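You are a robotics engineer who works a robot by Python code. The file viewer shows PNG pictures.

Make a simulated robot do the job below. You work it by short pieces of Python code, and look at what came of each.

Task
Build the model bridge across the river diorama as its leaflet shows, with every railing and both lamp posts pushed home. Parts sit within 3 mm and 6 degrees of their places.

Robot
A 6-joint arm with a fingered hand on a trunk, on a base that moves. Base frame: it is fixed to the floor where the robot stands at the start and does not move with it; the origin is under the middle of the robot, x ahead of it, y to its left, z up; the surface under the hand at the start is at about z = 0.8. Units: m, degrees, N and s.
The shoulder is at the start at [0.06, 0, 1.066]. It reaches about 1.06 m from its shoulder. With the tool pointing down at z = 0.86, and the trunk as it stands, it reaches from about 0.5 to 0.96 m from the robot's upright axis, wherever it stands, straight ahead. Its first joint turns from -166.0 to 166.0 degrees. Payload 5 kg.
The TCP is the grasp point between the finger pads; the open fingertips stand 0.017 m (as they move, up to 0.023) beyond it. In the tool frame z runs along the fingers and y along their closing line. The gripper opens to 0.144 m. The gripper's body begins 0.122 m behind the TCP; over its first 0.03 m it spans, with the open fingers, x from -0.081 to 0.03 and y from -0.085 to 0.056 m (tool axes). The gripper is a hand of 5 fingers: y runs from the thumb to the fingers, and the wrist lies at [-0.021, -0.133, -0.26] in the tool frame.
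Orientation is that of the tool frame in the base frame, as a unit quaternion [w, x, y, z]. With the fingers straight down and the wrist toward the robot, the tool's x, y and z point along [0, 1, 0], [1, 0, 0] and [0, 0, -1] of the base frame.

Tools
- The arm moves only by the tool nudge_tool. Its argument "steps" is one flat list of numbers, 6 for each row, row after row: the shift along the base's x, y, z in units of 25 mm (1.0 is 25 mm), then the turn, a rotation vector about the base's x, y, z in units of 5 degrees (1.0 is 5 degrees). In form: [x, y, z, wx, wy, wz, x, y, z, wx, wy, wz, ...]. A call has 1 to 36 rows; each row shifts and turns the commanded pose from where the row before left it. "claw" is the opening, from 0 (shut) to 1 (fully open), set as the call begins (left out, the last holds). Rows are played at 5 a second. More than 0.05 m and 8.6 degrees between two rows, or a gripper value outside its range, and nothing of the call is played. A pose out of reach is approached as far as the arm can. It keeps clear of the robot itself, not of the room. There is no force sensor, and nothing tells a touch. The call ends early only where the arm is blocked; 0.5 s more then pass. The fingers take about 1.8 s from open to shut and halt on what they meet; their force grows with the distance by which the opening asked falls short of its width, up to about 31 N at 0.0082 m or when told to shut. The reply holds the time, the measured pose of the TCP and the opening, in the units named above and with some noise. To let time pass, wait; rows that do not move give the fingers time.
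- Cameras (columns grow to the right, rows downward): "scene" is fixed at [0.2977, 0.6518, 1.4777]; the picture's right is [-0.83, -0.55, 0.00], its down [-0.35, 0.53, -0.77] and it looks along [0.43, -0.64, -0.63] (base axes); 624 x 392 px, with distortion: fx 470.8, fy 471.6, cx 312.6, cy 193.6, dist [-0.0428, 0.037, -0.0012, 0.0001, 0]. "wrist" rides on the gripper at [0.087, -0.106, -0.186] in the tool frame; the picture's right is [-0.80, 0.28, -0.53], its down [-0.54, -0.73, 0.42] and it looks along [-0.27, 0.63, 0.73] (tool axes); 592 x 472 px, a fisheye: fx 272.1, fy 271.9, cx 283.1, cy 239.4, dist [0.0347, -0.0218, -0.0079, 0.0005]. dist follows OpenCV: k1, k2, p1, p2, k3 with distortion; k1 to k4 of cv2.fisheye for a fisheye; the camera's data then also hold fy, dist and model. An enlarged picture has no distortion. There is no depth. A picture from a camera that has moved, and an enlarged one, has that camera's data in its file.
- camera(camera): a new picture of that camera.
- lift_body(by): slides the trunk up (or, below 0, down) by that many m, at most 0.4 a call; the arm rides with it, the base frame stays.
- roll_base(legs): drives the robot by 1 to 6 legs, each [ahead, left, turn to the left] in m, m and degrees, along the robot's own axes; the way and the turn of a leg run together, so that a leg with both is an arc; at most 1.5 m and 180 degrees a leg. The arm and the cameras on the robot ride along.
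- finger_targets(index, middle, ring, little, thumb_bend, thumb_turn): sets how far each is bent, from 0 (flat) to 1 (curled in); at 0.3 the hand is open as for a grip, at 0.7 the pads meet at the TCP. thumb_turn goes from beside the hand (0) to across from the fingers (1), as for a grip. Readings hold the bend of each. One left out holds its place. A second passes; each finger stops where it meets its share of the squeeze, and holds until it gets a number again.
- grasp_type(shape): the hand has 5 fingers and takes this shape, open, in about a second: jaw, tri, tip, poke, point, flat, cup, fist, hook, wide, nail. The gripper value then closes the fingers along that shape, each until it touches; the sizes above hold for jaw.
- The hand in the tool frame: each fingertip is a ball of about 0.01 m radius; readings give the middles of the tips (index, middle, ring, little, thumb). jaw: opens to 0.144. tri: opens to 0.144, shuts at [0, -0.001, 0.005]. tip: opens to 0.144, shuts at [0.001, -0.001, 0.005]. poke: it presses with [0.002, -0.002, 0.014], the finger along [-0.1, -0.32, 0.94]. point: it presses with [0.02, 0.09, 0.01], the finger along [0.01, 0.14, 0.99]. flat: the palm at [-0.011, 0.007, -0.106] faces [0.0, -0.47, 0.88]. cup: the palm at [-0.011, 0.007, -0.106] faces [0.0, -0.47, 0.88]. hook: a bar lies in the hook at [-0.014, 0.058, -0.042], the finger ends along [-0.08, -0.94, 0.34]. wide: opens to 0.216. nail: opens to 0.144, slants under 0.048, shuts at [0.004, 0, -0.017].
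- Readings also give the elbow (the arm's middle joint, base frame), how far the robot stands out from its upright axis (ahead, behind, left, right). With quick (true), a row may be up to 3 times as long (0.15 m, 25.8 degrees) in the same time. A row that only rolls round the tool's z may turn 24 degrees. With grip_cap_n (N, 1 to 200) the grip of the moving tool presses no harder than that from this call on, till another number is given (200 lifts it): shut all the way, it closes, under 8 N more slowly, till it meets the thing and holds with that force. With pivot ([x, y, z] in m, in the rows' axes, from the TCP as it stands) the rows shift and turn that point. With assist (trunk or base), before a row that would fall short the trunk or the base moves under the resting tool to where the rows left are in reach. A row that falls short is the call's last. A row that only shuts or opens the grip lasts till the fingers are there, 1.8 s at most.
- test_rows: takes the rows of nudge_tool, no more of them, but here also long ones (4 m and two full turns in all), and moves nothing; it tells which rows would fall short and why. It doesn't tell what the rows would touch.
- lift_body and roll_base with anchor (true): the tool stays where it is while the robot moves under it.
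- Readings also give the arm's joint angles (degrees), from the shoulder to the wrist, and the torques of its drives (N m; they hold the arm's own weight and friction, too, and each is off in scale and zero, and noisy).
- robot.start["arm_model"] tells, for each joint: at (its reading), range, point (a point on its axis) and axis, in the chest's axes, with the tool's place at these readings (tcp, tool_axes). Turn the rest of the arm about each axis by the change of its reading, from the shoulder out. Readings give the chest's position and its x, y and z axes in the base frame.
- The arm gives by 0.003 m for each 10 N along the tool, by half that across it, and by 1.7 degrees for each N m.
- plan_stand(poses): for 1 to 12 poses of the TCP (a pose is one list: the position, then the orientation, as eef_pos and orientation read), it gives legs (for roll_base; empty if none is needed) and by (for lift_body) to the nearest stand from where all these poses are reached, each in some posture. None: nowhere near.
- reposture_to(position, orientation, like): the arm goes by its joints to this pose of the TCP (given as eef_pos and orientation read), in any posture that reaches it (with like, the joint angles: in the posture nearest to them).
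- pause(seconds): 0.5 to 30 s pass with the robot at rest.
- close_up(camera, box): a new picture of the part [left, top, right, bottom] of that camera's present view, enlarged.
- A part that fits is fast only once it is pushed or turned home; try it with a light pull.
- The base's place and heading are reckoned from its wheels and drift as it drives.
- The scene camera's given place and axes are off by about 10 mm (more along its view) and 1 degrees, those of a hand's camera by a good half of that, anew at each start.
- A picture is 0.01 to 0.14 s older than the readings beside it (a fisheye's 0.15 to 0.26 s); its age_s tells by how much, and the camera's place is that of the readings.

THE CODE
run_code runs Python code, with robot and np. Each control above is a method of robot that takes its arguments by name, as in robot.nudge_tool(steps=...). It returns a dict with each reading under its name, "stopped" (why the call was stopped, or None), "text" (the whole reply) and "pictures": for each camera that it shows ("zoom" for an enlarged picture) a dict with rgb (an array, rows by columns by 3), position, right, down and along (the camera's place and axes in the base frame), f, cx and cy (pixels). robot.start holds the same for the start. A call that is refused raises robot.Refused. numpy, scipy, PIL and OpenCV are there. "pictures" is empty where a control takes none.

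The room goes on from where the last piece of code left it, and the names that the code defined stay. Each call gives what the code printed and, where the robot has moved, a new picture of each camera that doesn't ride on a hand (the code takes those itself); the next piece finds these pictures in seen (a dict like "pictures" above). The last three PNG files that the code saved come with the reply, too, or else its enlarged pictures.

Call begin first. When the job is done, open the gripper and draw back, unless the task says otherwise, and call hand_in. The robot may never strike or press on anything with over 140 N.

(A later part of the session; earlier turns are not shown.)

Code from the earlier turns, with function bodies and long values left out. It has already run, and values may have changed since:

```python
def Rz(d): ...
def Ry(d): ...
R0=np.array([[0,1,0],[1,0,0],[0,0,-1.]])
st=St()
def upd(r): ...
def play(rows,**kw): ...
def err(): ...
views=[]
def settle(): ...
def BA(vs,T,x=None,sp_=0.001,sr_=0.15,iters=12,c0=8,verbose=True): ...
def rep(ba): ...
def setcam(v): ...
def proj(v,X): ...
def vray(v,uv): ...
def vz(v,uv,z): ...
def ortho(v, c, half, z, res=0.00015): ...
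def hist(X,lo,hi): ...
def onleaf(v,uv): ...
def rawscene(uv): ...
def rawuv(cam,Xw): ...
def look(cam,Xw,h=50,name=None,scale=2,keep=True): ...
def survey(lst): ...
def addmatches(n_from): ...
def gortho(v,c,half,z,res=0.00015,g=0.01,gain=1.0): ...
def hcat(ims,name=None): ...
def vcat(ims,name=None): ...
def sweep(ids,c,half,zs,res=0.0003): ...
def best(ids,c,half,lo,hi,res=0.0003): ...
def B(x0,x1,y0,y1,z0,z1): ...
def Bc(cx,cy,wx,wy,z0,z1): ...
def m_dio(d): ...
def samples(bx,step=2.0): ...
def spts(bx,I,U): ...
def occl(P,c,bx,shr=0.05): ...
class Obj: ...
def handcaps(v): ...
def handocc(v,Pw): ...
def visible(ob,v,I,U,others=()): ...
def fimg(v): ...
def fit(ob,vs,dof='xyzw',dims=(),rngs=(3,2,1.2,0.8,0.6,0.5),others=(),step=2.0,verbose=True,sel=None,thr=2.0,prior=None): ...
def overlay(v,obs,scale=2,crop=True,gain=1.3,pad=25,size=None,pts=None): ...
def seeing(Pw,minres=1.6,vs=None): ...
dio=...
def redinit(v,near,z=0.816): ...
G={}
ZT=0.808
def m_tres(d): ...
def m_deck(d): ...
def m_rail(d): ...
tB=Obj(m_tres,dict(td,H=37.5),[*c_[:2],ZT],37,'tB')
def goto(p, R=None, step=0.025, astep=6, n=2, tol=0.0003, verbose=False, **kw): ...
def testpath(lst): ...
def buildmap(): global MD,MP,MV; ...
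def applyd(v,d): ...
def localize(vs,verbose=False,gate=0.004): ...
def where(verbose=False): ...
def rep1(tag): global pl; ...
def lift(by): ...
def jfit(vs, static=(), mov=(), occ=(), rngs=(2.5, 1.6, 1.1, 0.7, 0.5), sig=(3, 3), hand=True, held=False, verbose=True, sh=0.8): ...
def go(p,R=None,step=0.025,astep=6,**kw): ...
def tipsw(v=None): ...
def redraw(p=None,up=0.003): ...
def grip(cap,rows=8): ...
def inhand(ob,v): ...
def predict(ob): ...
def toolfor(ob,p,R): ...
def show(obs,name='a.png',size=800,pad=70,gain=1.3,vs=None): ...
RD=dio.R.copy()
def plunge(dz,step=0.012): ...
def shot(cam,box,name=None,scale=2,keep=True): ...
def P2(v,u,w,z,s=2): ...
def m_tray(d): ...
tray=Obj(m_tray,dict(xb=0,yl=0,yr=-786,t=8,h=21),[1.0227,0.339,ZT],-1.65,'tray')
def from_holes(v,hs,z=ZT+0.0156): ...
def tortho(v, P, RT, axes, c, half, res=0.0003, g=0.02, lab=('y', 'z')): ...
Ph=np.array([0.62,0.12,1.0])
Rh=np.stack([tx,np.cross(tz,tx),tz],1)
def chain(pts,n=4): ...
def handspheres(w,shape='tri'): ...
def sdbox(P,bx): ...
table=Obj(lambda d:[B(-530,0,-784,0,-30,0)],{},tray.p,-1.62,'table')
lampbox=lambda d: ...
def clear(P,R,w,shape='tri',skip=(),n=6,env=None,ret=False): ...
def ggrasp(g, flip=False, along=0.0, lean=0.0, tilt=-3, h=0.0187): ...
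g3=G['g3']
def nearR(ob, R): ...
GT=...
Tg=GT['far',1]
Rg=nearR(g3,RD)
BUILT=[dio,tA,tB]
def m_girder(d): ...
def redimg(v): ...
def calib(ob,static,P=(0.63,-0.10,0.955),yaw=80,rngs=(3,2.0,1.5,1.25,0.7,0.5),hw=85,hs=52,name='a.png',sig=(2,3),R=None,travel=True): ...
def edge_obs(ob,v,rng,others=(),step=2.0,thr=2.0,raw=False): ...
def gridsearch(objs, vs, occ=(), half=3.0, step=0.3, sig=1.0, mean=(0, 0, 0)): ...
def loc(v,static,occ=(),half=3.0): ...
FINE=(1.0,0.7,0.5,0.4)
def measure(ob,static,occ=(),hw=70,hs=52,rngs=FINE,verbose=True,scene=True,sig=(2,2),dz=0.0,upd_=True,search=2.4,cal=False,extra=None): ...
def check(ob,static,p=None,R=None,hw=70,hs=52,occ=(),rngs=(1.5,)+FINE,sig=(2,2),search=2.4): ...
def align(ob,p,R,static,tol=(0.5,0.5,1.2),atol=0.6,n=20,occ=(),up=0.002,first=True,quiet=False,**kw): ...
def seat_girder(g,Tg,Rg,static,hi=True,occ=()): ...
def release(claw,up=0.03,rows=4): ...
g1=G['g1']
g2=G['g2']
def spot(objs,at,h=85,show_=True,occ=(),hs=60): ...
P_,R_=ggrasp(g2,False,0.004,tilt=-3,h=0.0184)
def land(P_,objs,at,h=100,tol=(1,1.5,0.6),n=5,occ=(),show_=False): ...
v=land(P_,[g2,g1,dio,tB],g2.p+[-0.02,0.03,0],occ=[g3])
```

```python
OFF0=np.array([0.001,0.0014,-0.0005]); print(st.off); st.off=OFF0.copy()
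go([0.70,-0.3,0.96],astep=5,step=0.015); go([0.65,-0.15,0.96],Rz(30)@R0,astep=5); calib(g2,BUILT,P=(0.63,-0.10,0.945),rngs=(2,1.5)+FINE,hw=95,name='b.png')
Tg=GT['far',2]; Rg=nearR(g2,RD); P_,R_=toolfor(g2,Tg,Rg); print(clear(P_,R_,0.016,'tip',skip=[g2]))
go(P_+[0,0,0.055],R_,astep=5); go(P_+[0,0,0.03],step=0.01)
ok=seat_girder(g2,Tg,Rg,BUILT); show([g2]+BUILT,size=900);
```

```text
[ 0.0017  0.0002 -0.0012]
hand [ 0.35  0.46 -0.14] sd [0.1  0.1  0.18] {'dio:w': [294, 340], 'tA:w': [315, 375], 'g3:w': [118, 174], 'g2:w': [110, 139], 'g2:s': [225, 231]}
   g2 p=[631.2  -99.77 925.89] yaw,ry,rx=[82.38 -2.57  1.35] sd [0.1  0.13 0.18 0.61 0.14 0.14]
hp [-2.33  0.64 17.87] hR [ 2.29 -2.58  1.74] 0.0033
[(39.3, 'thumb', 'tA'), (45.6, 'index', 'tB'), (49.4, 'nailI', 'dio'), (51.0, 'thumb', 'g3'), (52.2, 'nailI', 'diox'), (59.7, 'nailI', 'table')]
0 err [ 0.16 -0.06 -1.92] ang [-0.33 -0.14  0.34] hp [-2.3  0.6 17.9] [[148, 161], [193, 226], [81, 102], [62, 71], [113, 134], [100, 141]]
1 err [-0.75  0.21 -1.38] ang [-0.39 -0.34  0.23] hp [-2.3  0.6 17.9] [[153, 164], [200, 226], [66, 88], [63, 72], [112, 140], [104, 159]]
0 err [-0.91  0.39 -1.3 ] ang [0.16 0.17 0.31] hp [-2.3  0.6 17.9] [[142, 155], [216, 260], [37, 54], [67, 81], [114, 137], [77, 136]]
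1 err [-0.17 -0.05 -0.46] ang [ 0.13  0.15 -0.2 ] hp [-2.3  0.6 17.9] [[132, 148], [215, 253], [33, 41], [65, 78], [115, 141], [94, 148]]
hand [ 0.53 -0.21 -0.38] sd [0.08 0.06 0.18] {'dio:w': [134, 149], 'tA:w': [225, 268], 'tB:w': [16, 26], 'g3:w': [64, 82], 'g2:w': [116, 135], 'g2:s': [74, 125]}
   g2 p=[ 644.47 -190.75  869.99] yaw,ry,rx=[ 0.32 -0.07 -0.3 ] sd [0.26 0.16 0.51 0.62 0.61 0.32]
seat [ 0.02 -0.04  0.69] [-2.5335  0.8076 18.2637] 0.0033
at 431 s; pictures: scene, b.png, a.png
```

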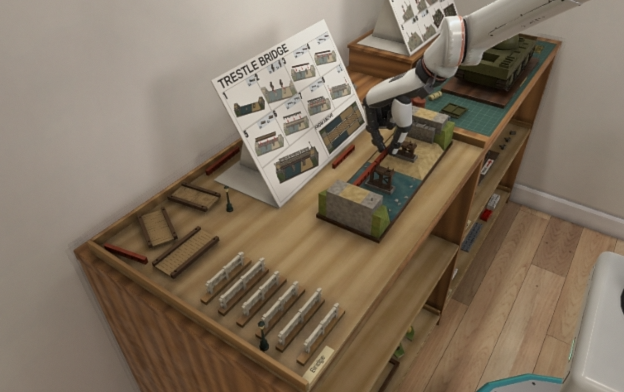

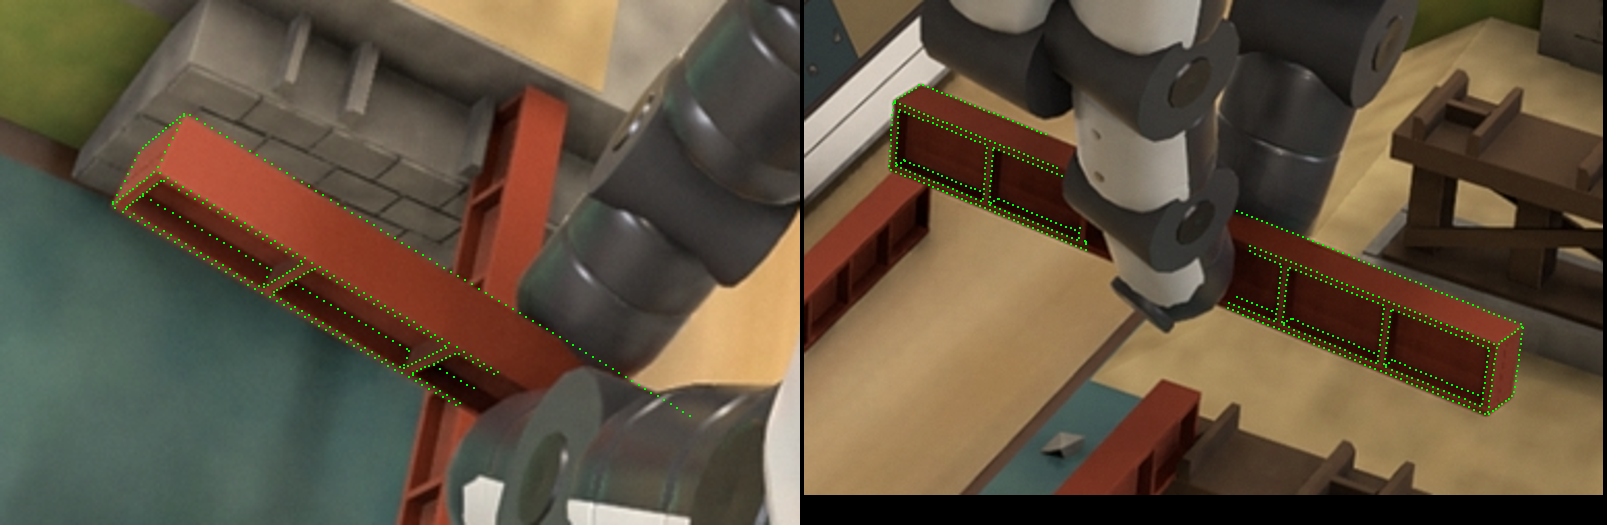

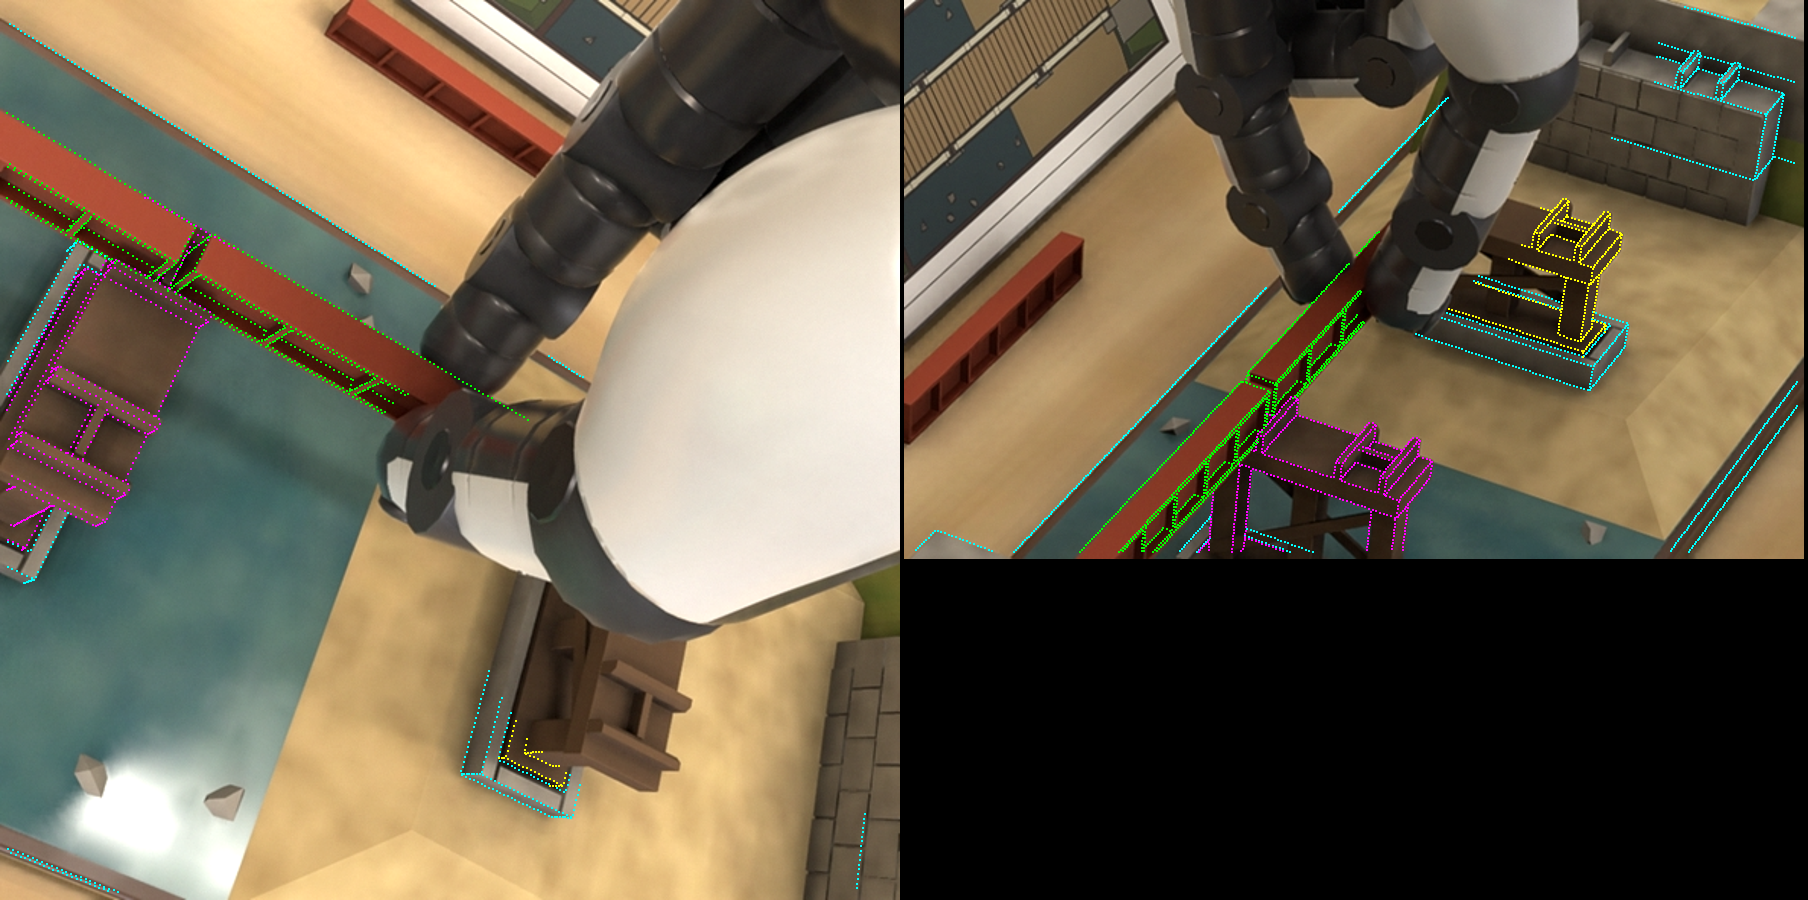

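```python
GS=(2,2,0.25,0.3,1,1)
release(0.11,0.05); check(g2,BUILT,Tg,Rg,hw=85,hs=60,sig=GS); show([g2]+BUILT,'c.png',size=700); BUILT.append(g2)
st.off=OFF0.copy()
go([0.66,-0.05,1.0],Rz(20)@R0); go(Ph,Rh); ims=[]
for cl in (0.76,0.46):
    play([[0]*6]*6,claw=cl); settle(); print(st.w,st.tips[[0,4]])
    s2=look('scene',st.p+st.R@[0,-0.0,-0.045],105,keep=False)
    ims.append(tortho(s2,st.p,st.R,[(0,-1,0),(0,0,1)],[0.002,-0.0,-0.035],[0.1,0.06],0.00015,0.01))
vcat(ims,'b.png');
```

```text
hand [-0.09 -0.88  0.59] sd [0.08 0.08 0.16] {'dio:w': [238, 279], 'tA:w': [250, 311], 'tB:w': [106, 128], 'g3:w': [126, 145], 'g2:w': [139, 165], 'g2:s': [180, 275]}
   g2 p=[ 644.75 -190.86  869.01] yaw,ry,rx=[ 0.46 -0.81 -0.08] sd [0.11 0.15 0.21 0.25 0.47 0.13]
off mm [ 0.3  -0.15 -0.29] deg [-0.08 -0.81  0.14]
0.1132 [[-0.0003  0.0642  0.0063]
 [-0.0002 -0.0658  0.0046]]
0.0649 [[ 0.      0.0432  0.0058]
 [-0.0002 -0.0439  0.004 ]]
at 447 s; pictures: scene, c.png, b.png
```

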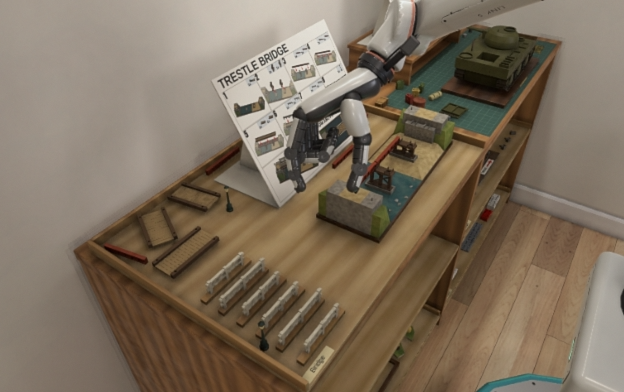

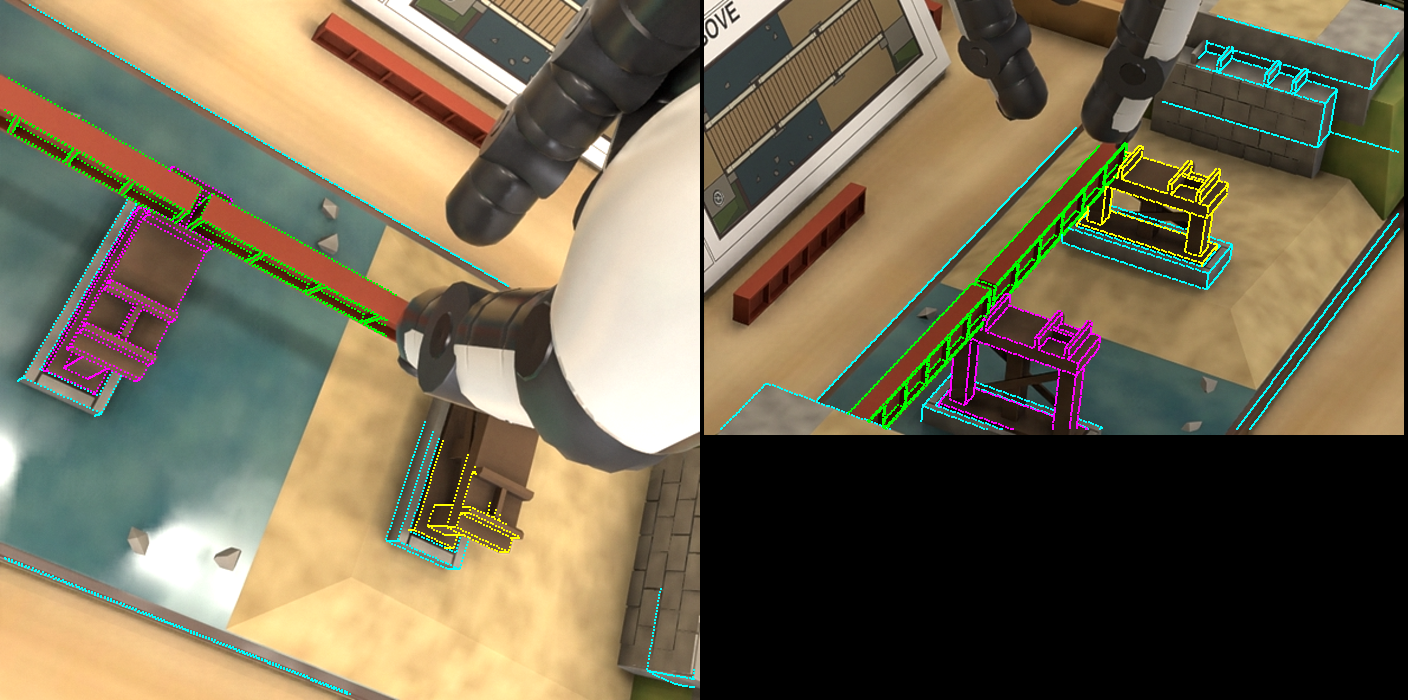

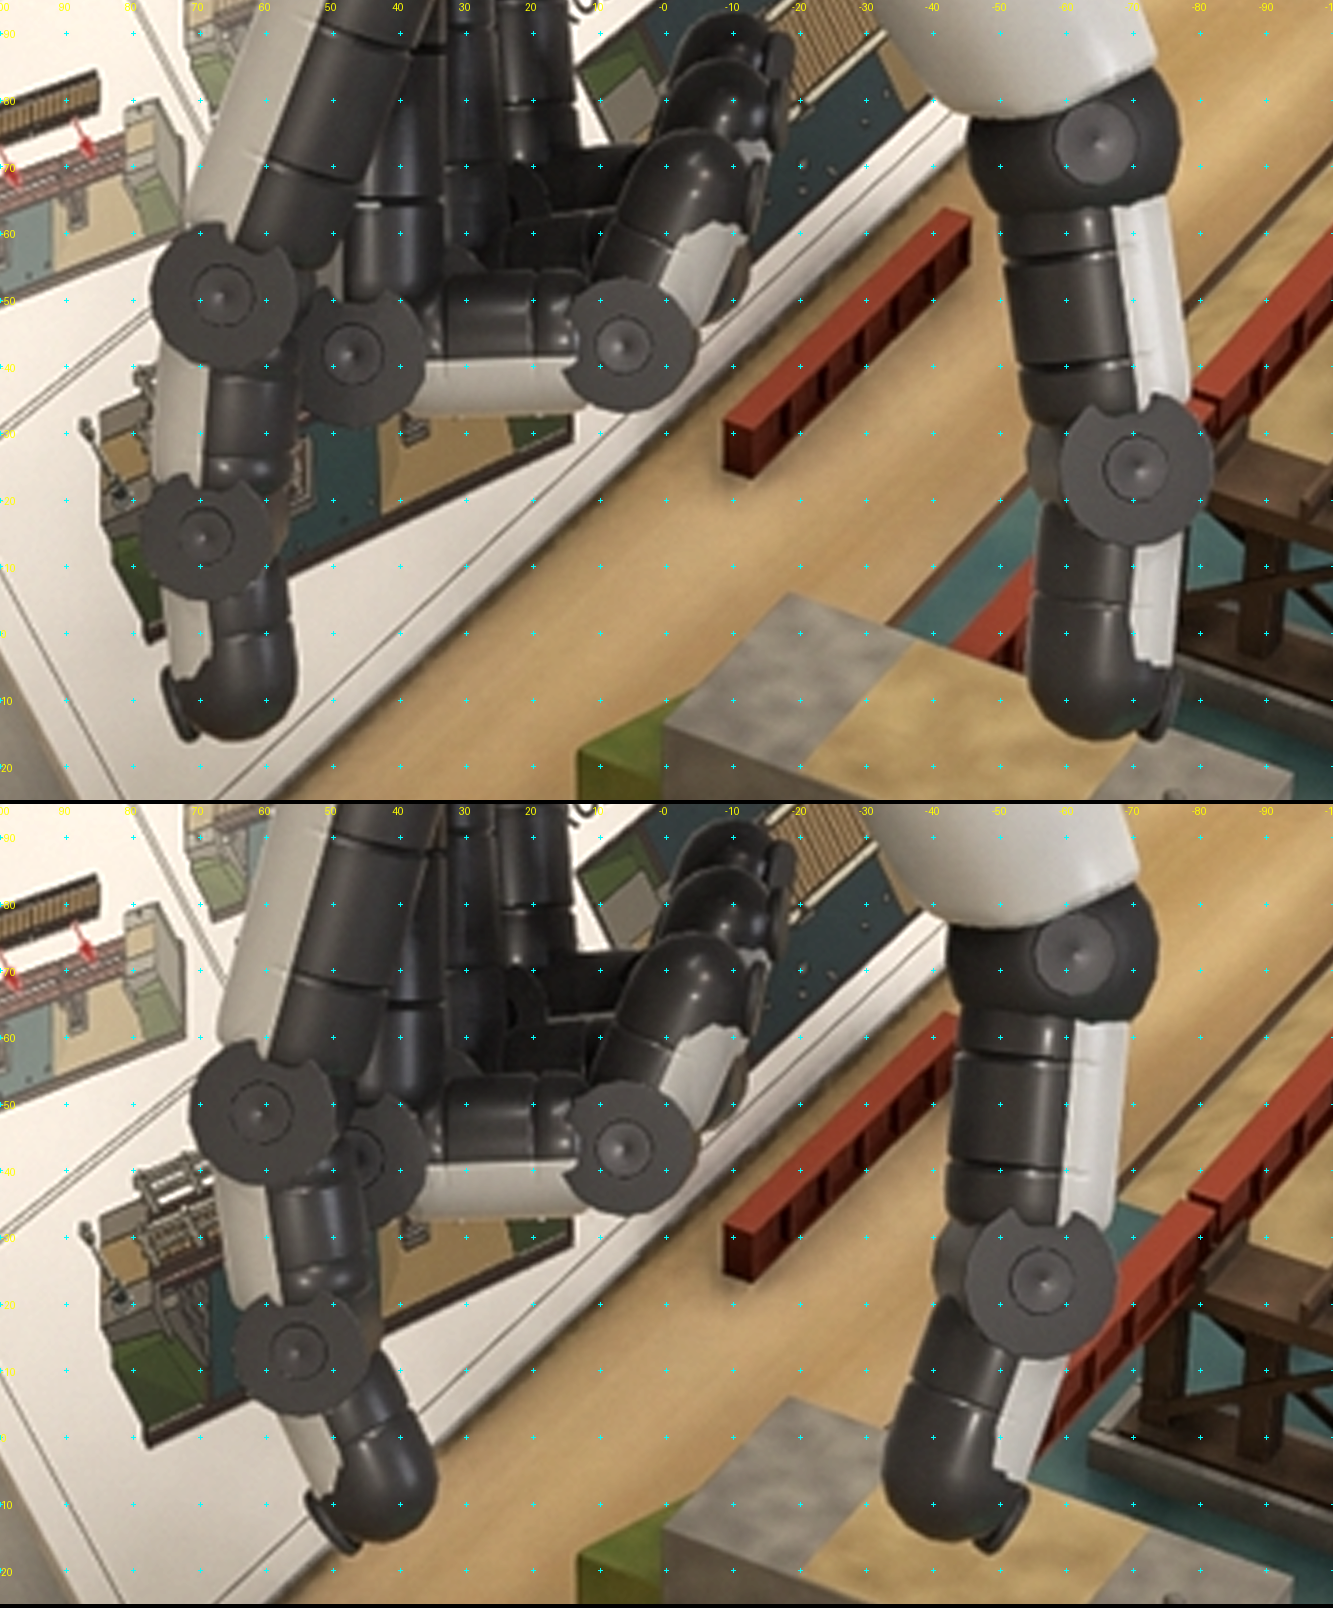

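```python
def m_dummy(d): return d['b']
R_=Ry(-15)@Rz(90)@R0; P_=g1.p+[0,0,0.0119]-R_@[0,-0.0008,0.0053]
print(clear(P_,R_,0.112,'tip',skip=[g1,table],n=4))
print(testpath([([0.68,-0.1,1.0],Rz(60)@R0),(P_+[-0.03,0,0.13],R_),(P_,R_)]))
for dz in (0.02,0.05,0.08,0.13): print(clear(P_+[-0.23*dz,0,dz],R_,0.112,'tip',skip=[g1,table],n=2))
go([0.68,-0.1,1.0],Rz(60)@R0,claw=0.75); go(P_+[-0.03,0,0.13],R_); go(P_+[-0.005,0,0.04],step=0.012); go(P_+[0,0,0.016],step=0.008); settle(); print(st.w,st.tips[[0,4]])
v=spot([g1]+BUILT,g1.p+[-0.03,0,0],100)
```

```text
[(8.7, 'nailT', 'stand'), (9.8, 'nailT', 'leaflet'), (45.5, 'thumb', 'dio'), (52.3, 'thumb', 'diox')]
every row is in reach
fingertips at the last pose, as now bent (base frame): [[0.76, -0.155, 0.818], [0.753, -0.203, 0.892], [0.772, -0.208, 0.908], [0.786, -0.21, 0.921], [0.76, -0.242, 0.82]]
[(22.6, 'nailI', 'stand'), (23.2, 'nailI', 'leaflet')]
[(43.0, 'nailT', 'stand'), (44.2, 'nailI', 'leaflet')]
[(62.1, 'nailT', 'stand'), (65.2, 'nailI', 'leaflet')]
[(95.3, 'nailT', 'stand'), (95.7, 'index', 'g2')]
0.1093 [[-0.0001  0.0641  0.0056]
 [-0.0006 -0.0646  0.0046]]
landed [-1.58  0.22 -1.57] read [-1.   0.6  0.9] sd [0.08 0.11 0.16] {'g1:w': [186, 262], 'dio:w': [105, 106], 'tB:w': [157, 170], 'g2:w': [133, 139]}
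at 455 s; pictures: scene, a.png
```

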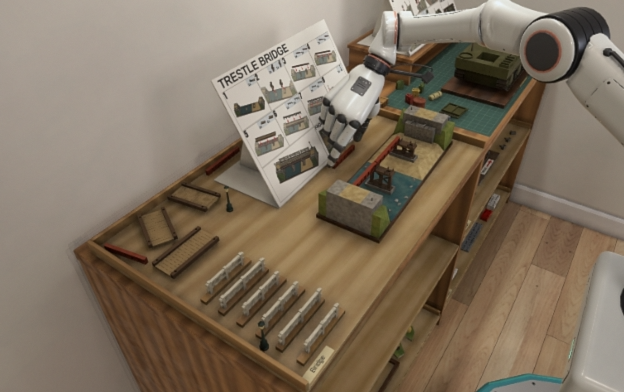

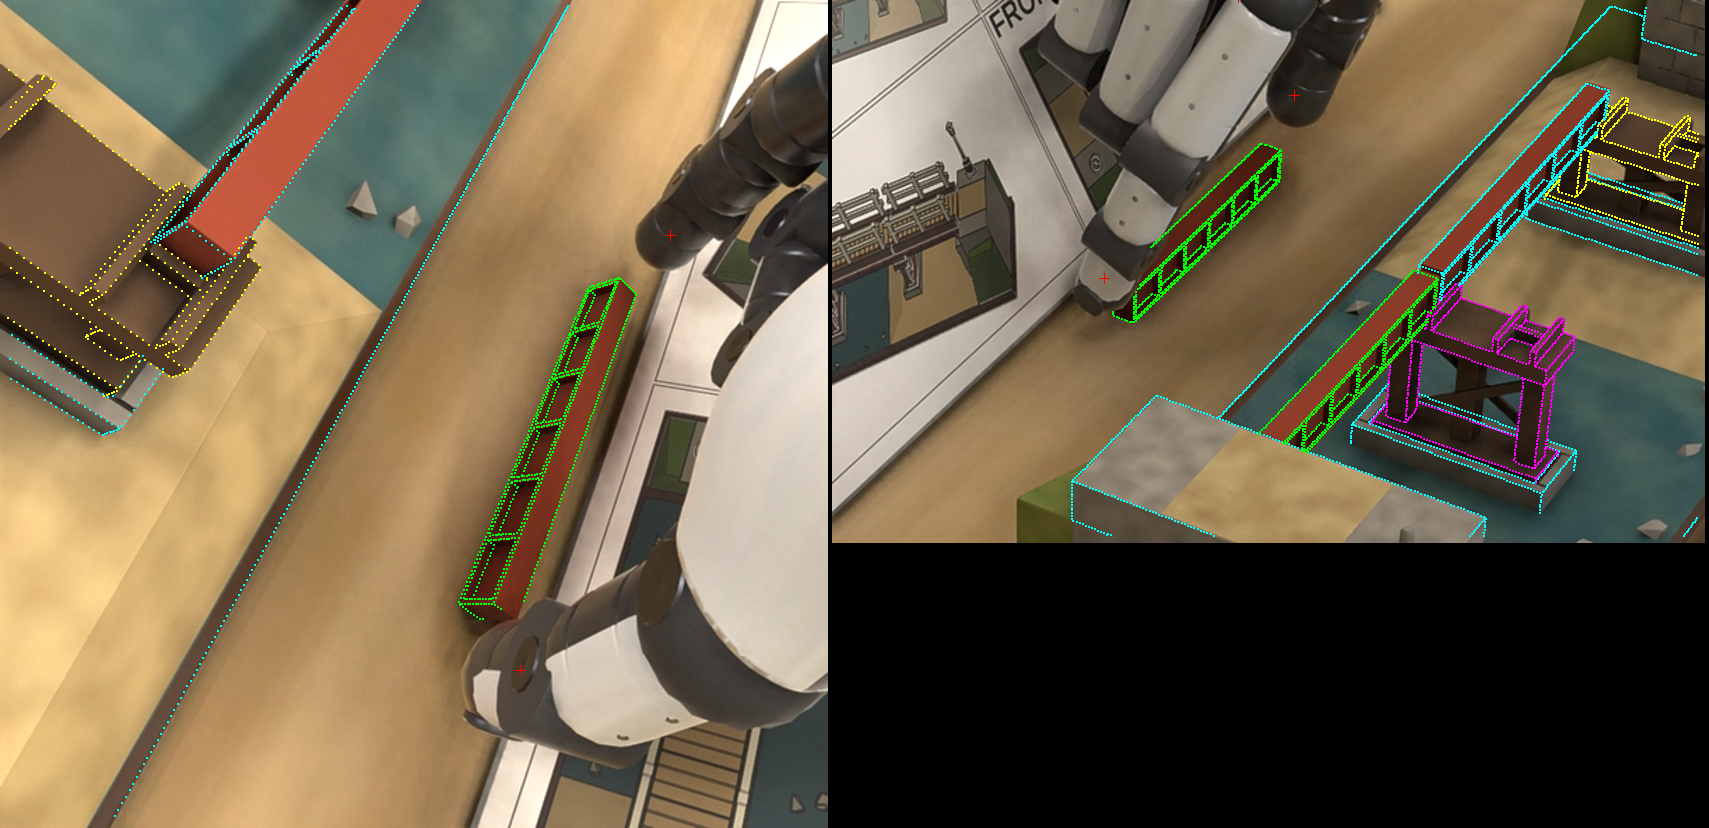

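```python
def trim(v,gain=0.8): st.off=st.off-np.clip(v['P']-st.tp,-0.003,0.003)*gain
def land(P_,objs,at,h=100,tol=(1,1.5,0.8),n=3,occ=(),show_=False):
    go(P_,step=0.005); upd(robot.pause(seconds=0.5))
    for i in range(n):
        v=spot(objs,at,h,show_,occ); e=(v['P']-P_)*1000
        if (abs(e)<tol).all() or i==n-1: break
        st.off=st.off-np.clip(e,-2,2)/1000*[0.7,0.7,0.5 if i==0 else 0]; redraw()
    return v
trim(v); v=land(P_,[g1]+BUILT,g1.p+[-0.03,0,0],tol=(0.7,1.5,0.8))
inhand(g1,v); grip(4)
measure(g1,BUILT,hw=100,rngs=(1.5,)+FINE); print(g1.hp*1000)
go(st.tp+[0,0,0.004],step=0.002); go(st.tp+[-0.02,0,0],step=0.005); settle()
measure(g1,BUILT,hw=100,rngs=(1.5,)+FINE); print(g1.hp*1000,st.w); show([g1],pad=60);
```

```text
landed [ 0.42 -0.78 -0.29] read [ 0.9 -1.8  0.3] sd [0.09 0.13 0.15] {'g1:w': [196, 261], 'dio:w': [91, 97], 'tB:w': [147, 155], 'g2:w': [120, 125]}
width 0.096 tips [[0.0005, 0.0586, 0.0058], [-0.0122, -0.0035, -0.0784], [-0.0002, -0.0587, 0.0039]]
hand [-0.18  0.81 -1.13] sd [0.11 0.21 0.21] {'dio:w': [61, 62], 'tB:w': [70, 74], 'g2:w': [73, 77], 'g1:w': [208, 249], 'g1:s': [158, 219]}
   g1 p=[ 761.23 -197.83  807.69] yaw,ry,rx=[-0.17 -0.4  -0.22] sd [0.15 0.14 0.22 0.24 0.48 0.15]
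[ 3.477  -0.0362 16.9006]
hand [-0.76 -0.61 -2.03] sd [0.12 0.15 0.22] {'dio:w': [90, 93], 'tB:w': [140, 149], 'g2:w': [113, 133], 'g1:w': [193, 248], 'g1:s': [148, 235]}
   g1 p=[ 740.95 -198.18  811.07] yaw,ry,rx=[ 0.28 -0.19 -0.43] sd [0.14 0.14 0.21 0.25 0.54 0.16]
[ 3.7857 -0.6621 16.4915] 0.0936
at 462 s; pictures: scene, a.png
```

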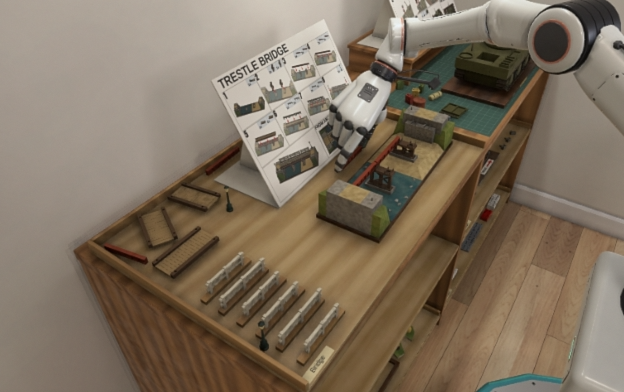

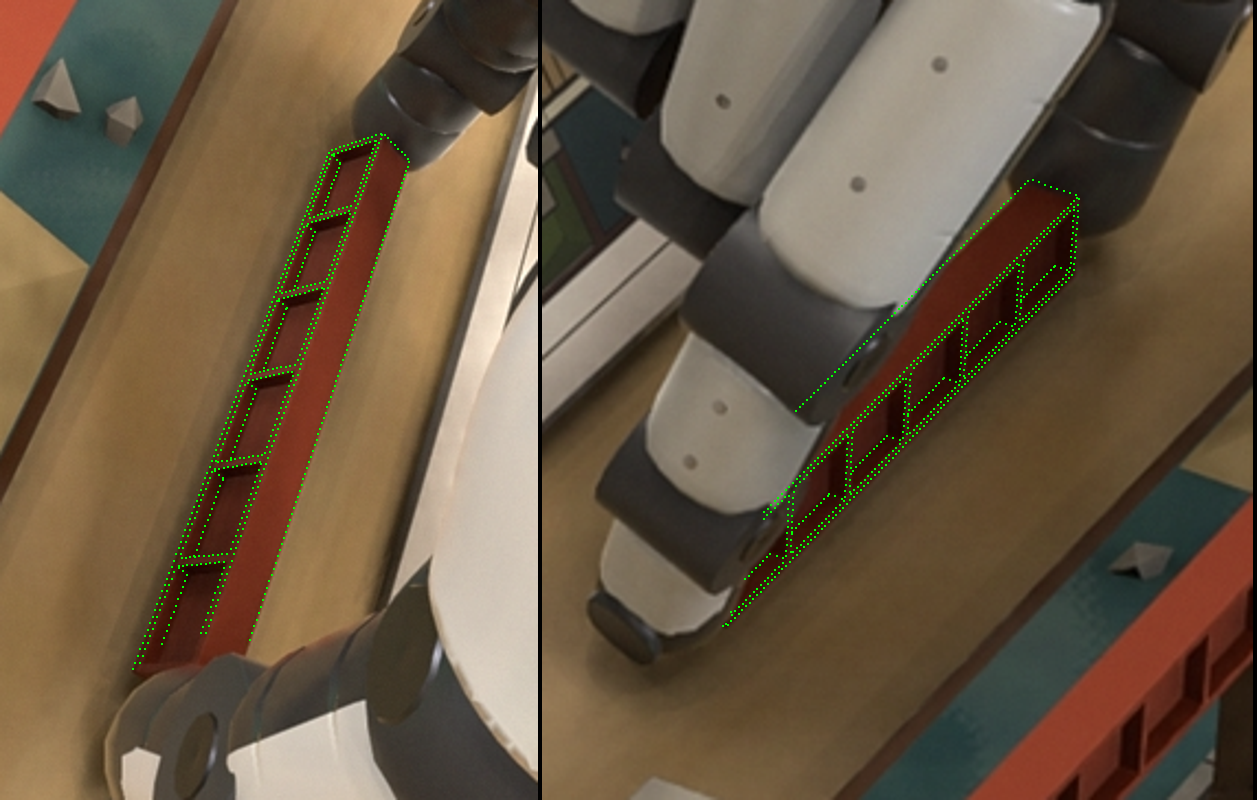

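```python
plunge(0.0035); Pg=g1.p.copy(); Pg[2]=ZT; Rg_=Rz(g1.ypr()[0])
release(0.76,0.04); check(g1,BUILT,Pg,Rg_,hw=100,sig=(2,2,0.1,0.05,0.05,2))
st.off=OFF0.copy(); go(st.tp+[-0.04,0,0.11]); go([0.70,-0.2,0.98],R0,claw=0.115)
def pick_girder(g,P_,R_,static,at=None,pre=None,hw=100,cap=5,occ=()):
    at=g.p+[-0.02,0.03,0] if at is None else at
    go(P_+[0,0,0.1] if pre is None else pre,R_); go(P_+[0,0,0.04],step=0.012); go(P_+[0,0,0.016],step=0.008); settle()
    v=spot([g]+static,at,hw,False,occ); trim(v)
    v=land(P_,[g]+static,at,hw,tol=(1.2,1.2,1.0),n=2,occ=occ)
    inhand(g,v); grip(cap); measure(g,static,hw=hw,rngs=(1.5,)+FINE,occ=occ); print(g.hp*1000)
    go(st.tp+[0,0,0.015],step=0.005)
P_,R_=ggrasp(g1,False,0.0,tilt=-3,h=0.0191); print(clear(P_,R_,0.018,'tip',skip=[g1]))
pick_girder(g1,P_,R_,BUILT)
go(st.tp+[0,0,0.105],step=0.012); st.off=OFF0.copy()
go([0.65,-0.15,0.96],Rz(30)@R0,astep=5); calib(g1,BUILT,P=(0.63,-0.10,0.945),rngs=(2,1.5)+FINE,hw=95,name='b.png')
Tg=GT['far',3]; Rg=nearR(g1,RD); P_,R_=toolfor(g1,Tg,Rg); print(clear(P_,R_,0.016,'tip',skip=[g1]))
go(P_+[0,0,0.06],R_,astep=5); go(P_+[0,0,0.032],step=0.01)
ok=seat_girder(g1,Tg,Rg,BUILT); show([g1]+BUILT,size=900);
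```

```text
hand [ 0.42  0.87 -0.17] sd [0.08 0.11 0.22] {'dio:w': [110, 111], 'tB:w': [172, 182], 'g2:w': [164, 177], 'g1:w': [217, 270], 'g1:s': [182, 270]}
   g1 p=[ 740.77 -198.42  807.41] yaw,ry,rx=[ 0.06 -0.    0.  ] sd [0.07 0.12 0.09 0.05 0.05 0.09]
off mm [-0.18 -0.24 -0.59] deg [ 0.   -0.   -0.22]
[(0.3, 'nailT', 'table'), (7.1, 'thumb', 'dio'), (10.9, 'nailI', 'stand'), (12.9, 'nailI', 'leaflet'), (25.5, 'thumb', 'diox'), (26.4, 'thumb', 'g2')]
landed [-0.61 -1.32 -1.49] read [-0.9 -1.6  0.2] sd [0.06 0.08 0.18] {'g1:w': [89, 131], 'dio:w': [79, 98], 'tA:w': [91, 169], 'tB:w': [15, 21], 'g3:w': [59, 63], 'g2:w': [248, 271]}
landed [ 0.24  0.77 -0.22] read [0.3 0.1 1.6] sd [0.08 0.09 0.2 ] {'g1:w': [100, 143], 'dio:w': [68, 74], 'tA:w': [108, 164], 'tB:w': [4, 6], 'g3:w': [55, 61], 'g2:w': [222, 231]}
width 0.0 tips [[0.002, 0.0101, 0.0063], [-0.0125, -0.004, -0.0816], [0.0, -0.0142, 0.0054]]
hand [ 1.44 -0.28 -0.66] sd [0.11 0.16 0.27] {'dio:w': [56, 61], 'tA:w': [36, 47], 'tB:w': [3, 3], 'g3:w': [5, 10], 'g2:w': [172, 180], 'g1:w': [77, 120], 'g1:s': [70, 138]}
   g1 p=[ 739.41 -198.42  807.8 ] yaw,ry,rx=[ 3.99  0.83 -0.39] sd [0.35 0.23 0.62 0.96 0.76 0.57]
[-0.9014 -2.9095 18.5952]
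hand [-0.57 -1.    0.15] sd [0.09 0.09 0.17] {'dio:w': [311, 346], 'tA:w': [276, 337], 'g3:w': [115, 181], 'g2:w': [130, 164], 'g1:w': [104, 113], 'g1:s': [183, 190]}
   g1 p=[ 629.36 -102.48  924.93] yaw,ry,rx=[83.52  5.59  0.11] sd [0.11 0.14 0.18 0.66 0.18 0.18]
hp [-0.8  -3.15 19.89] hR [ 3.19  5.65 -0.11] 0.0
[(30.6, 'thumb', 'dio'), (31.9, 'thumb', 'tB'), (38.3, 'nailT', 'diox'), (42.3, 'thumb', 'g2'), (62.3, 'nailT', 'table'), (119.0, 'nailI', 'stand')]
0 err [-1.83 -0.4   0.92] ang [-0.05 -0.2   0.08] hp [-0.9 -3.2 19.9] [[142, 155], [234, 299], [66, 83], [100, 117], [90, 144]]
1 err [ 0.21 -0.26 -0.07] ang [-0.04 -0.1   0.12] hp [-0.9 -3.2 19.9] [[133, 153], [251, 300], [60, 82], [101, 117], [85, 142]]
0 err [ 0.54  0.29 -1.37] ang [-0.09  0.14  0.08] hp [-0.9 -3.1 19.8] [[143, 164], [255, 300], [69, 96], [102, 123], [102, 142]]
1 err [ 1.19 -0.32 -0.39] ang [-0.13  0.12  0.13] hp [-0.9 -3.2 19.8] [[147, 167], [261, 299], [62, 90], [98, 113], [98, 141]]
2 err [0.45 0.63 0.13] ang [-0.01 -0.02  0.23] hp [-0.9 -3.1 19.9] [[145, 160], [231, 298], [80, 96], [98, 118], [96, 141]]
3 err [ 0.83 -0.31 -0.11] ang [-0.06  0.16  0.1 ] hp [-0.9 -3.2 19.8] [[128, 153], [256, 299], [62, 90], [98, 120], [94, 139]]
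4 err [-0.02 -0.6   0.38] ang [-0.03  0.17  0.25] hp [-0.9 -3.2 19.8] [[140, 164], [252, 298], [77, 91], [100, 113], [88, 142]]
5 err [-0.91 -0.28  0.27] ang [-0.06  0.06 -0.44] hp [-0.9 -3.2 19.9] [[142, 162], [248, 300], [57, 91], [97, 116], [93, 133]]
6 err [-1.16 -0.13 -0.79] ang [-0.01  0.12  0.15] hp [-0.9 -3.1 19.8] [[134, 160], [252, 300], [62, 97], [99, 119], [91, 142]]
7 err [-0.81  0.25  0.2 ] ang [0.02 0.13 0.17] hp [-0.9 -3.1 19.9] [[139, 164], [259, 301], [59, 96], [97, 117], [94, 142]]
8 err [0.26 0.11 0.67] ang [-0.    0.32  0.14] hp [-0.9 -3.2 19.8] [[144, 164], [258, 300], [58, 91], [97, 119], [98, 142]]
hand [-0.94 -1.82  0.08] sd [0.12 0.06 0.18] {'dio:w': [143, 166], 'tB:w': [256, 300], 'g2:w': [74, 104], 'g1:w': [90, 101], 'g1:s': [81, 126]}
   g1 p=[ 645.75 -304.89  869.74] yaw,ry,rx=[ 0.48 -0.2  -0.12] sd [0.26 0.15 0.43 0.6  0.72 0.36]
seat [ 0.48 -0.18  0.44] [-0.9041 -3.1335 19.6831] 0.0
at 510 s; pictures: scene, b.png, a.png
```

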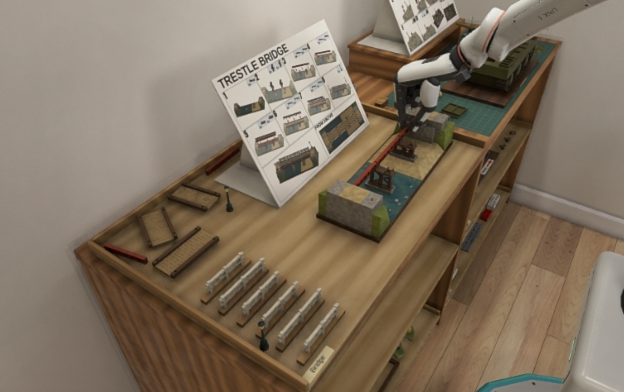

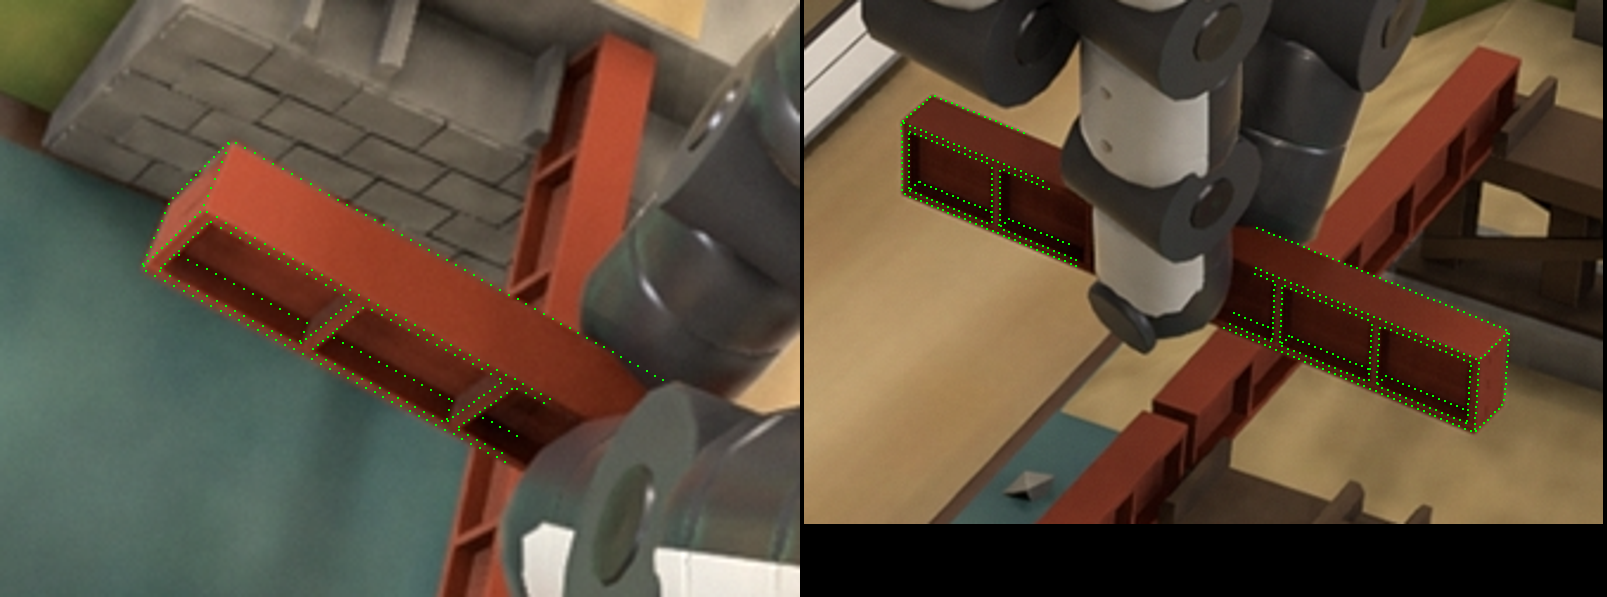

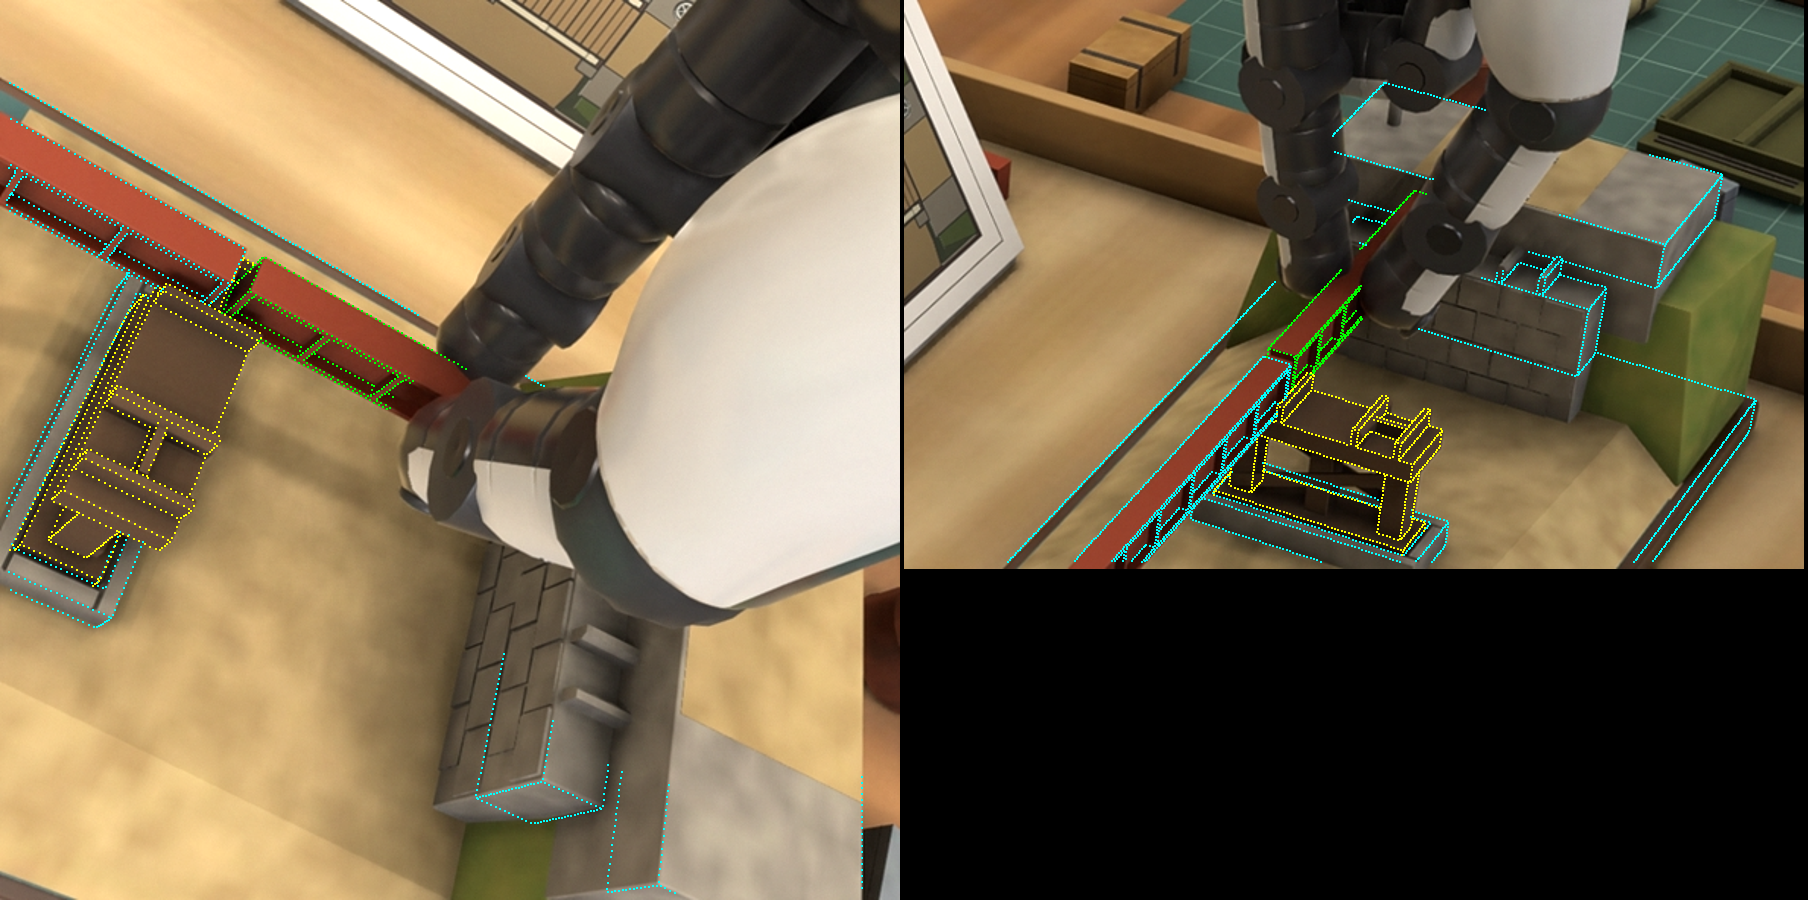

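```python
release(0.12,0.05); check(g1,BUILT,Tg,Rg,hw=85,hs=60,sig=GS); show([g1]+BUILT,'c.png',size=700); BUILT.append(g1)
st.off=OFF0.copy()
go([0.72,-0.42,0.99],Rz(-20)@R0); settle()
g6=G['g6']; g4=G['g4']
v=look('wrist',g6.p,55); v_=look('wrist',[0.74,-0.33,0.84],100,keep=False); localize([v,v_],True)
fit(g6,[v,views[49],views[8]],'xyw',rngs=(2,1.5,1,0.6),sel=lambda P,I,A:(I<2)&((P[:,2]<0.1)|(P[:,2]>13)))
overlay(v,[g6,tray],crop=False,scale=1.3).save('a.png')
for g in (g6,g4):
  for fl in (False,True):
    res=[]
    for al in (-0.02,-0.01,0,0.01,0.02):
      for tilt in (-12,-8,-3,3,8):
        for lean in (-30,-15,0,15,30):
            P_,R_=ggrasp(g,fl,al,lean,tilt,0); P_=P_+[0,0,0.0138]-R_@[0,0,0.005]
            c=clear(P_,R_,0.014,'tip',skip=[g,table],n=2); res.append((c[0][0],al,tilt,lean,c))
    res.sort(key=lambda r:-r[0]); print(g.name,fl); [print('  ',r) for r in res[:3]]; [print('  c',r) for r in [q for q in res if q[1]==0][:3]]
```

```text
hand [ 0.27 -0.3  -0.34] sd [0.09 0.08 0.15] {'dio:w': [273, 323], 'tB:w': [209, 302], 'g2:w': [121, 154], 'g1:w': [155, 167], 'g1:s': [135, 245]}
   g1 p=[ 646.12 -305.04  869.05] yaw,ry,rx=[ 0.25  0.04 -0.1 ] sd [0.11 0.14 0.2  0.25 0.52 0.16]
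off mm [ 0.84 -0.33 -0.25] deg [-0.1   0.04 -0.07]
loc [-0.5   0.12  0.96] [-0.05 -0.    0.  ] inl 178 277 sd [0.09 0.07 0.1 ]
g6 p=[ 854.36 -410.48  808.  ] yaw,ry,rx=[84.42  0.    0.  ] {} med 0.10 [(162, 162), (161, 162), (154, 162)] sd [0.1  0.03 0.05]
g6 False
   (-2.3, 0.02, 8, 30, [(-2.3, 'thumb', 'tray'), (4.3, 'wrist', 'wall')])
   (-2.9, -0.01, 8, 15, [(-2.9, 'thumb', 'tray'), (1.0, 'palm', 'leaflet')])
   (-3.5, -0.02, 8, 15, [(-3.5, 'thumb', 'tray'), (9.2, 'palm', 'leaflet')])
  c (-5.6, 0, 3, 15, [(-5.6, 'palm', 'leaflet'), (-4.4, 'thumb', 'tray')])
  c (-6.7, 0, -3, 15, [(-6.7, 'thumb', 'tray'), (-4.2, 'palm', 'leaflet')])
  c (-7.1, 0, 8, 15, [(-7.1, 'palm', 'leaflet'), (-2.3, 'thumb', 'tray')])
g6 True
   (-12.1, -0.01, 8, 0, [(-12.1, 'cam', 'leaflet'), (-7.5, 'index', 'tray')])
   (-13.8, 0, 8, 0, [(-13.8, 'thumb', 'leaflet'), (-7.1, 'index', 'tray')])
   (-14.4, -0.02, 8, 0, [(-14.4, 'palm', 'leaflet'), (-7.9, 'index', 'tray')])
  c (-13.8, 0, 8, 0, [(-13.8, 'thumb', 'leaflet'), (-7.1, 'index', 'tray')])
  c (-15.3, 0, 3, 30, [(-15.3, 'thumb', 'leaflet'), (-5.3, 'index', 'tray')])
  c (-17.1, 0, -8, 30, [(-17.1, 'thumb', 'leaflet'), (-1.1, 'index', 'tray')])
g4 False
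   (-3.1, -0.02, 8, 15, [(-3.1, 'thumb', 'tray'), (2.3, 'index', 'd2')])
   (-3.1, -0.02, 8, 30, [(-3.1, 'thumb', 'tray'), (0.6, 'index', 'd2')])
   (-3.5, -0.02, 8, 0, [(-3.5, 'thumb', 'tray'), (3.6, 'index', 'd2')])
  c (-6.8, 0, 8, 30, [(-6.8, 'thumb', 'tray'), (9.8, 'index', 'd2')])
  c (-7.0, 0, 8, 15, [(-7.0, 'thumb', 'tray'), (12.2, 'index', 'd2')])
  c (-7.4, 0, 8, 0, [(-7.4, 'thumb', 'tray'), (14.2, 'index', 'd2')])
g4 True
   (-1.0, -0.02, -12, 0, [(-1.0, 'index', 'tray'), (0.1, 'thumb', 'd2')])
   (-1.4, -0.02, -12, -15, [(-1.4, 'thumb', 'd2'), (-0.7, 'index', 'tray')])
   (-1.8, -0.02, -8, -15, [(-1.8, 'index', 'tray'), (0.3, 'thumb', 'd2')])
  c (-4.4, 0, -12, -30, [(-4.4, 'index', 'tray'), (4.3, 'thumb', 'd2')])
  c (-4.5, 0, -12, -15, [(-4.5, 'index', 'tray'), (7.5, 'thumb', 'd2')])
  c (-4.7, 0, -12, 0, [(-4.7, 'index', 'tray'), (0.2, 'wrist', 'wall')])
at 518 s; pictures: scene, c.png, a.png
```

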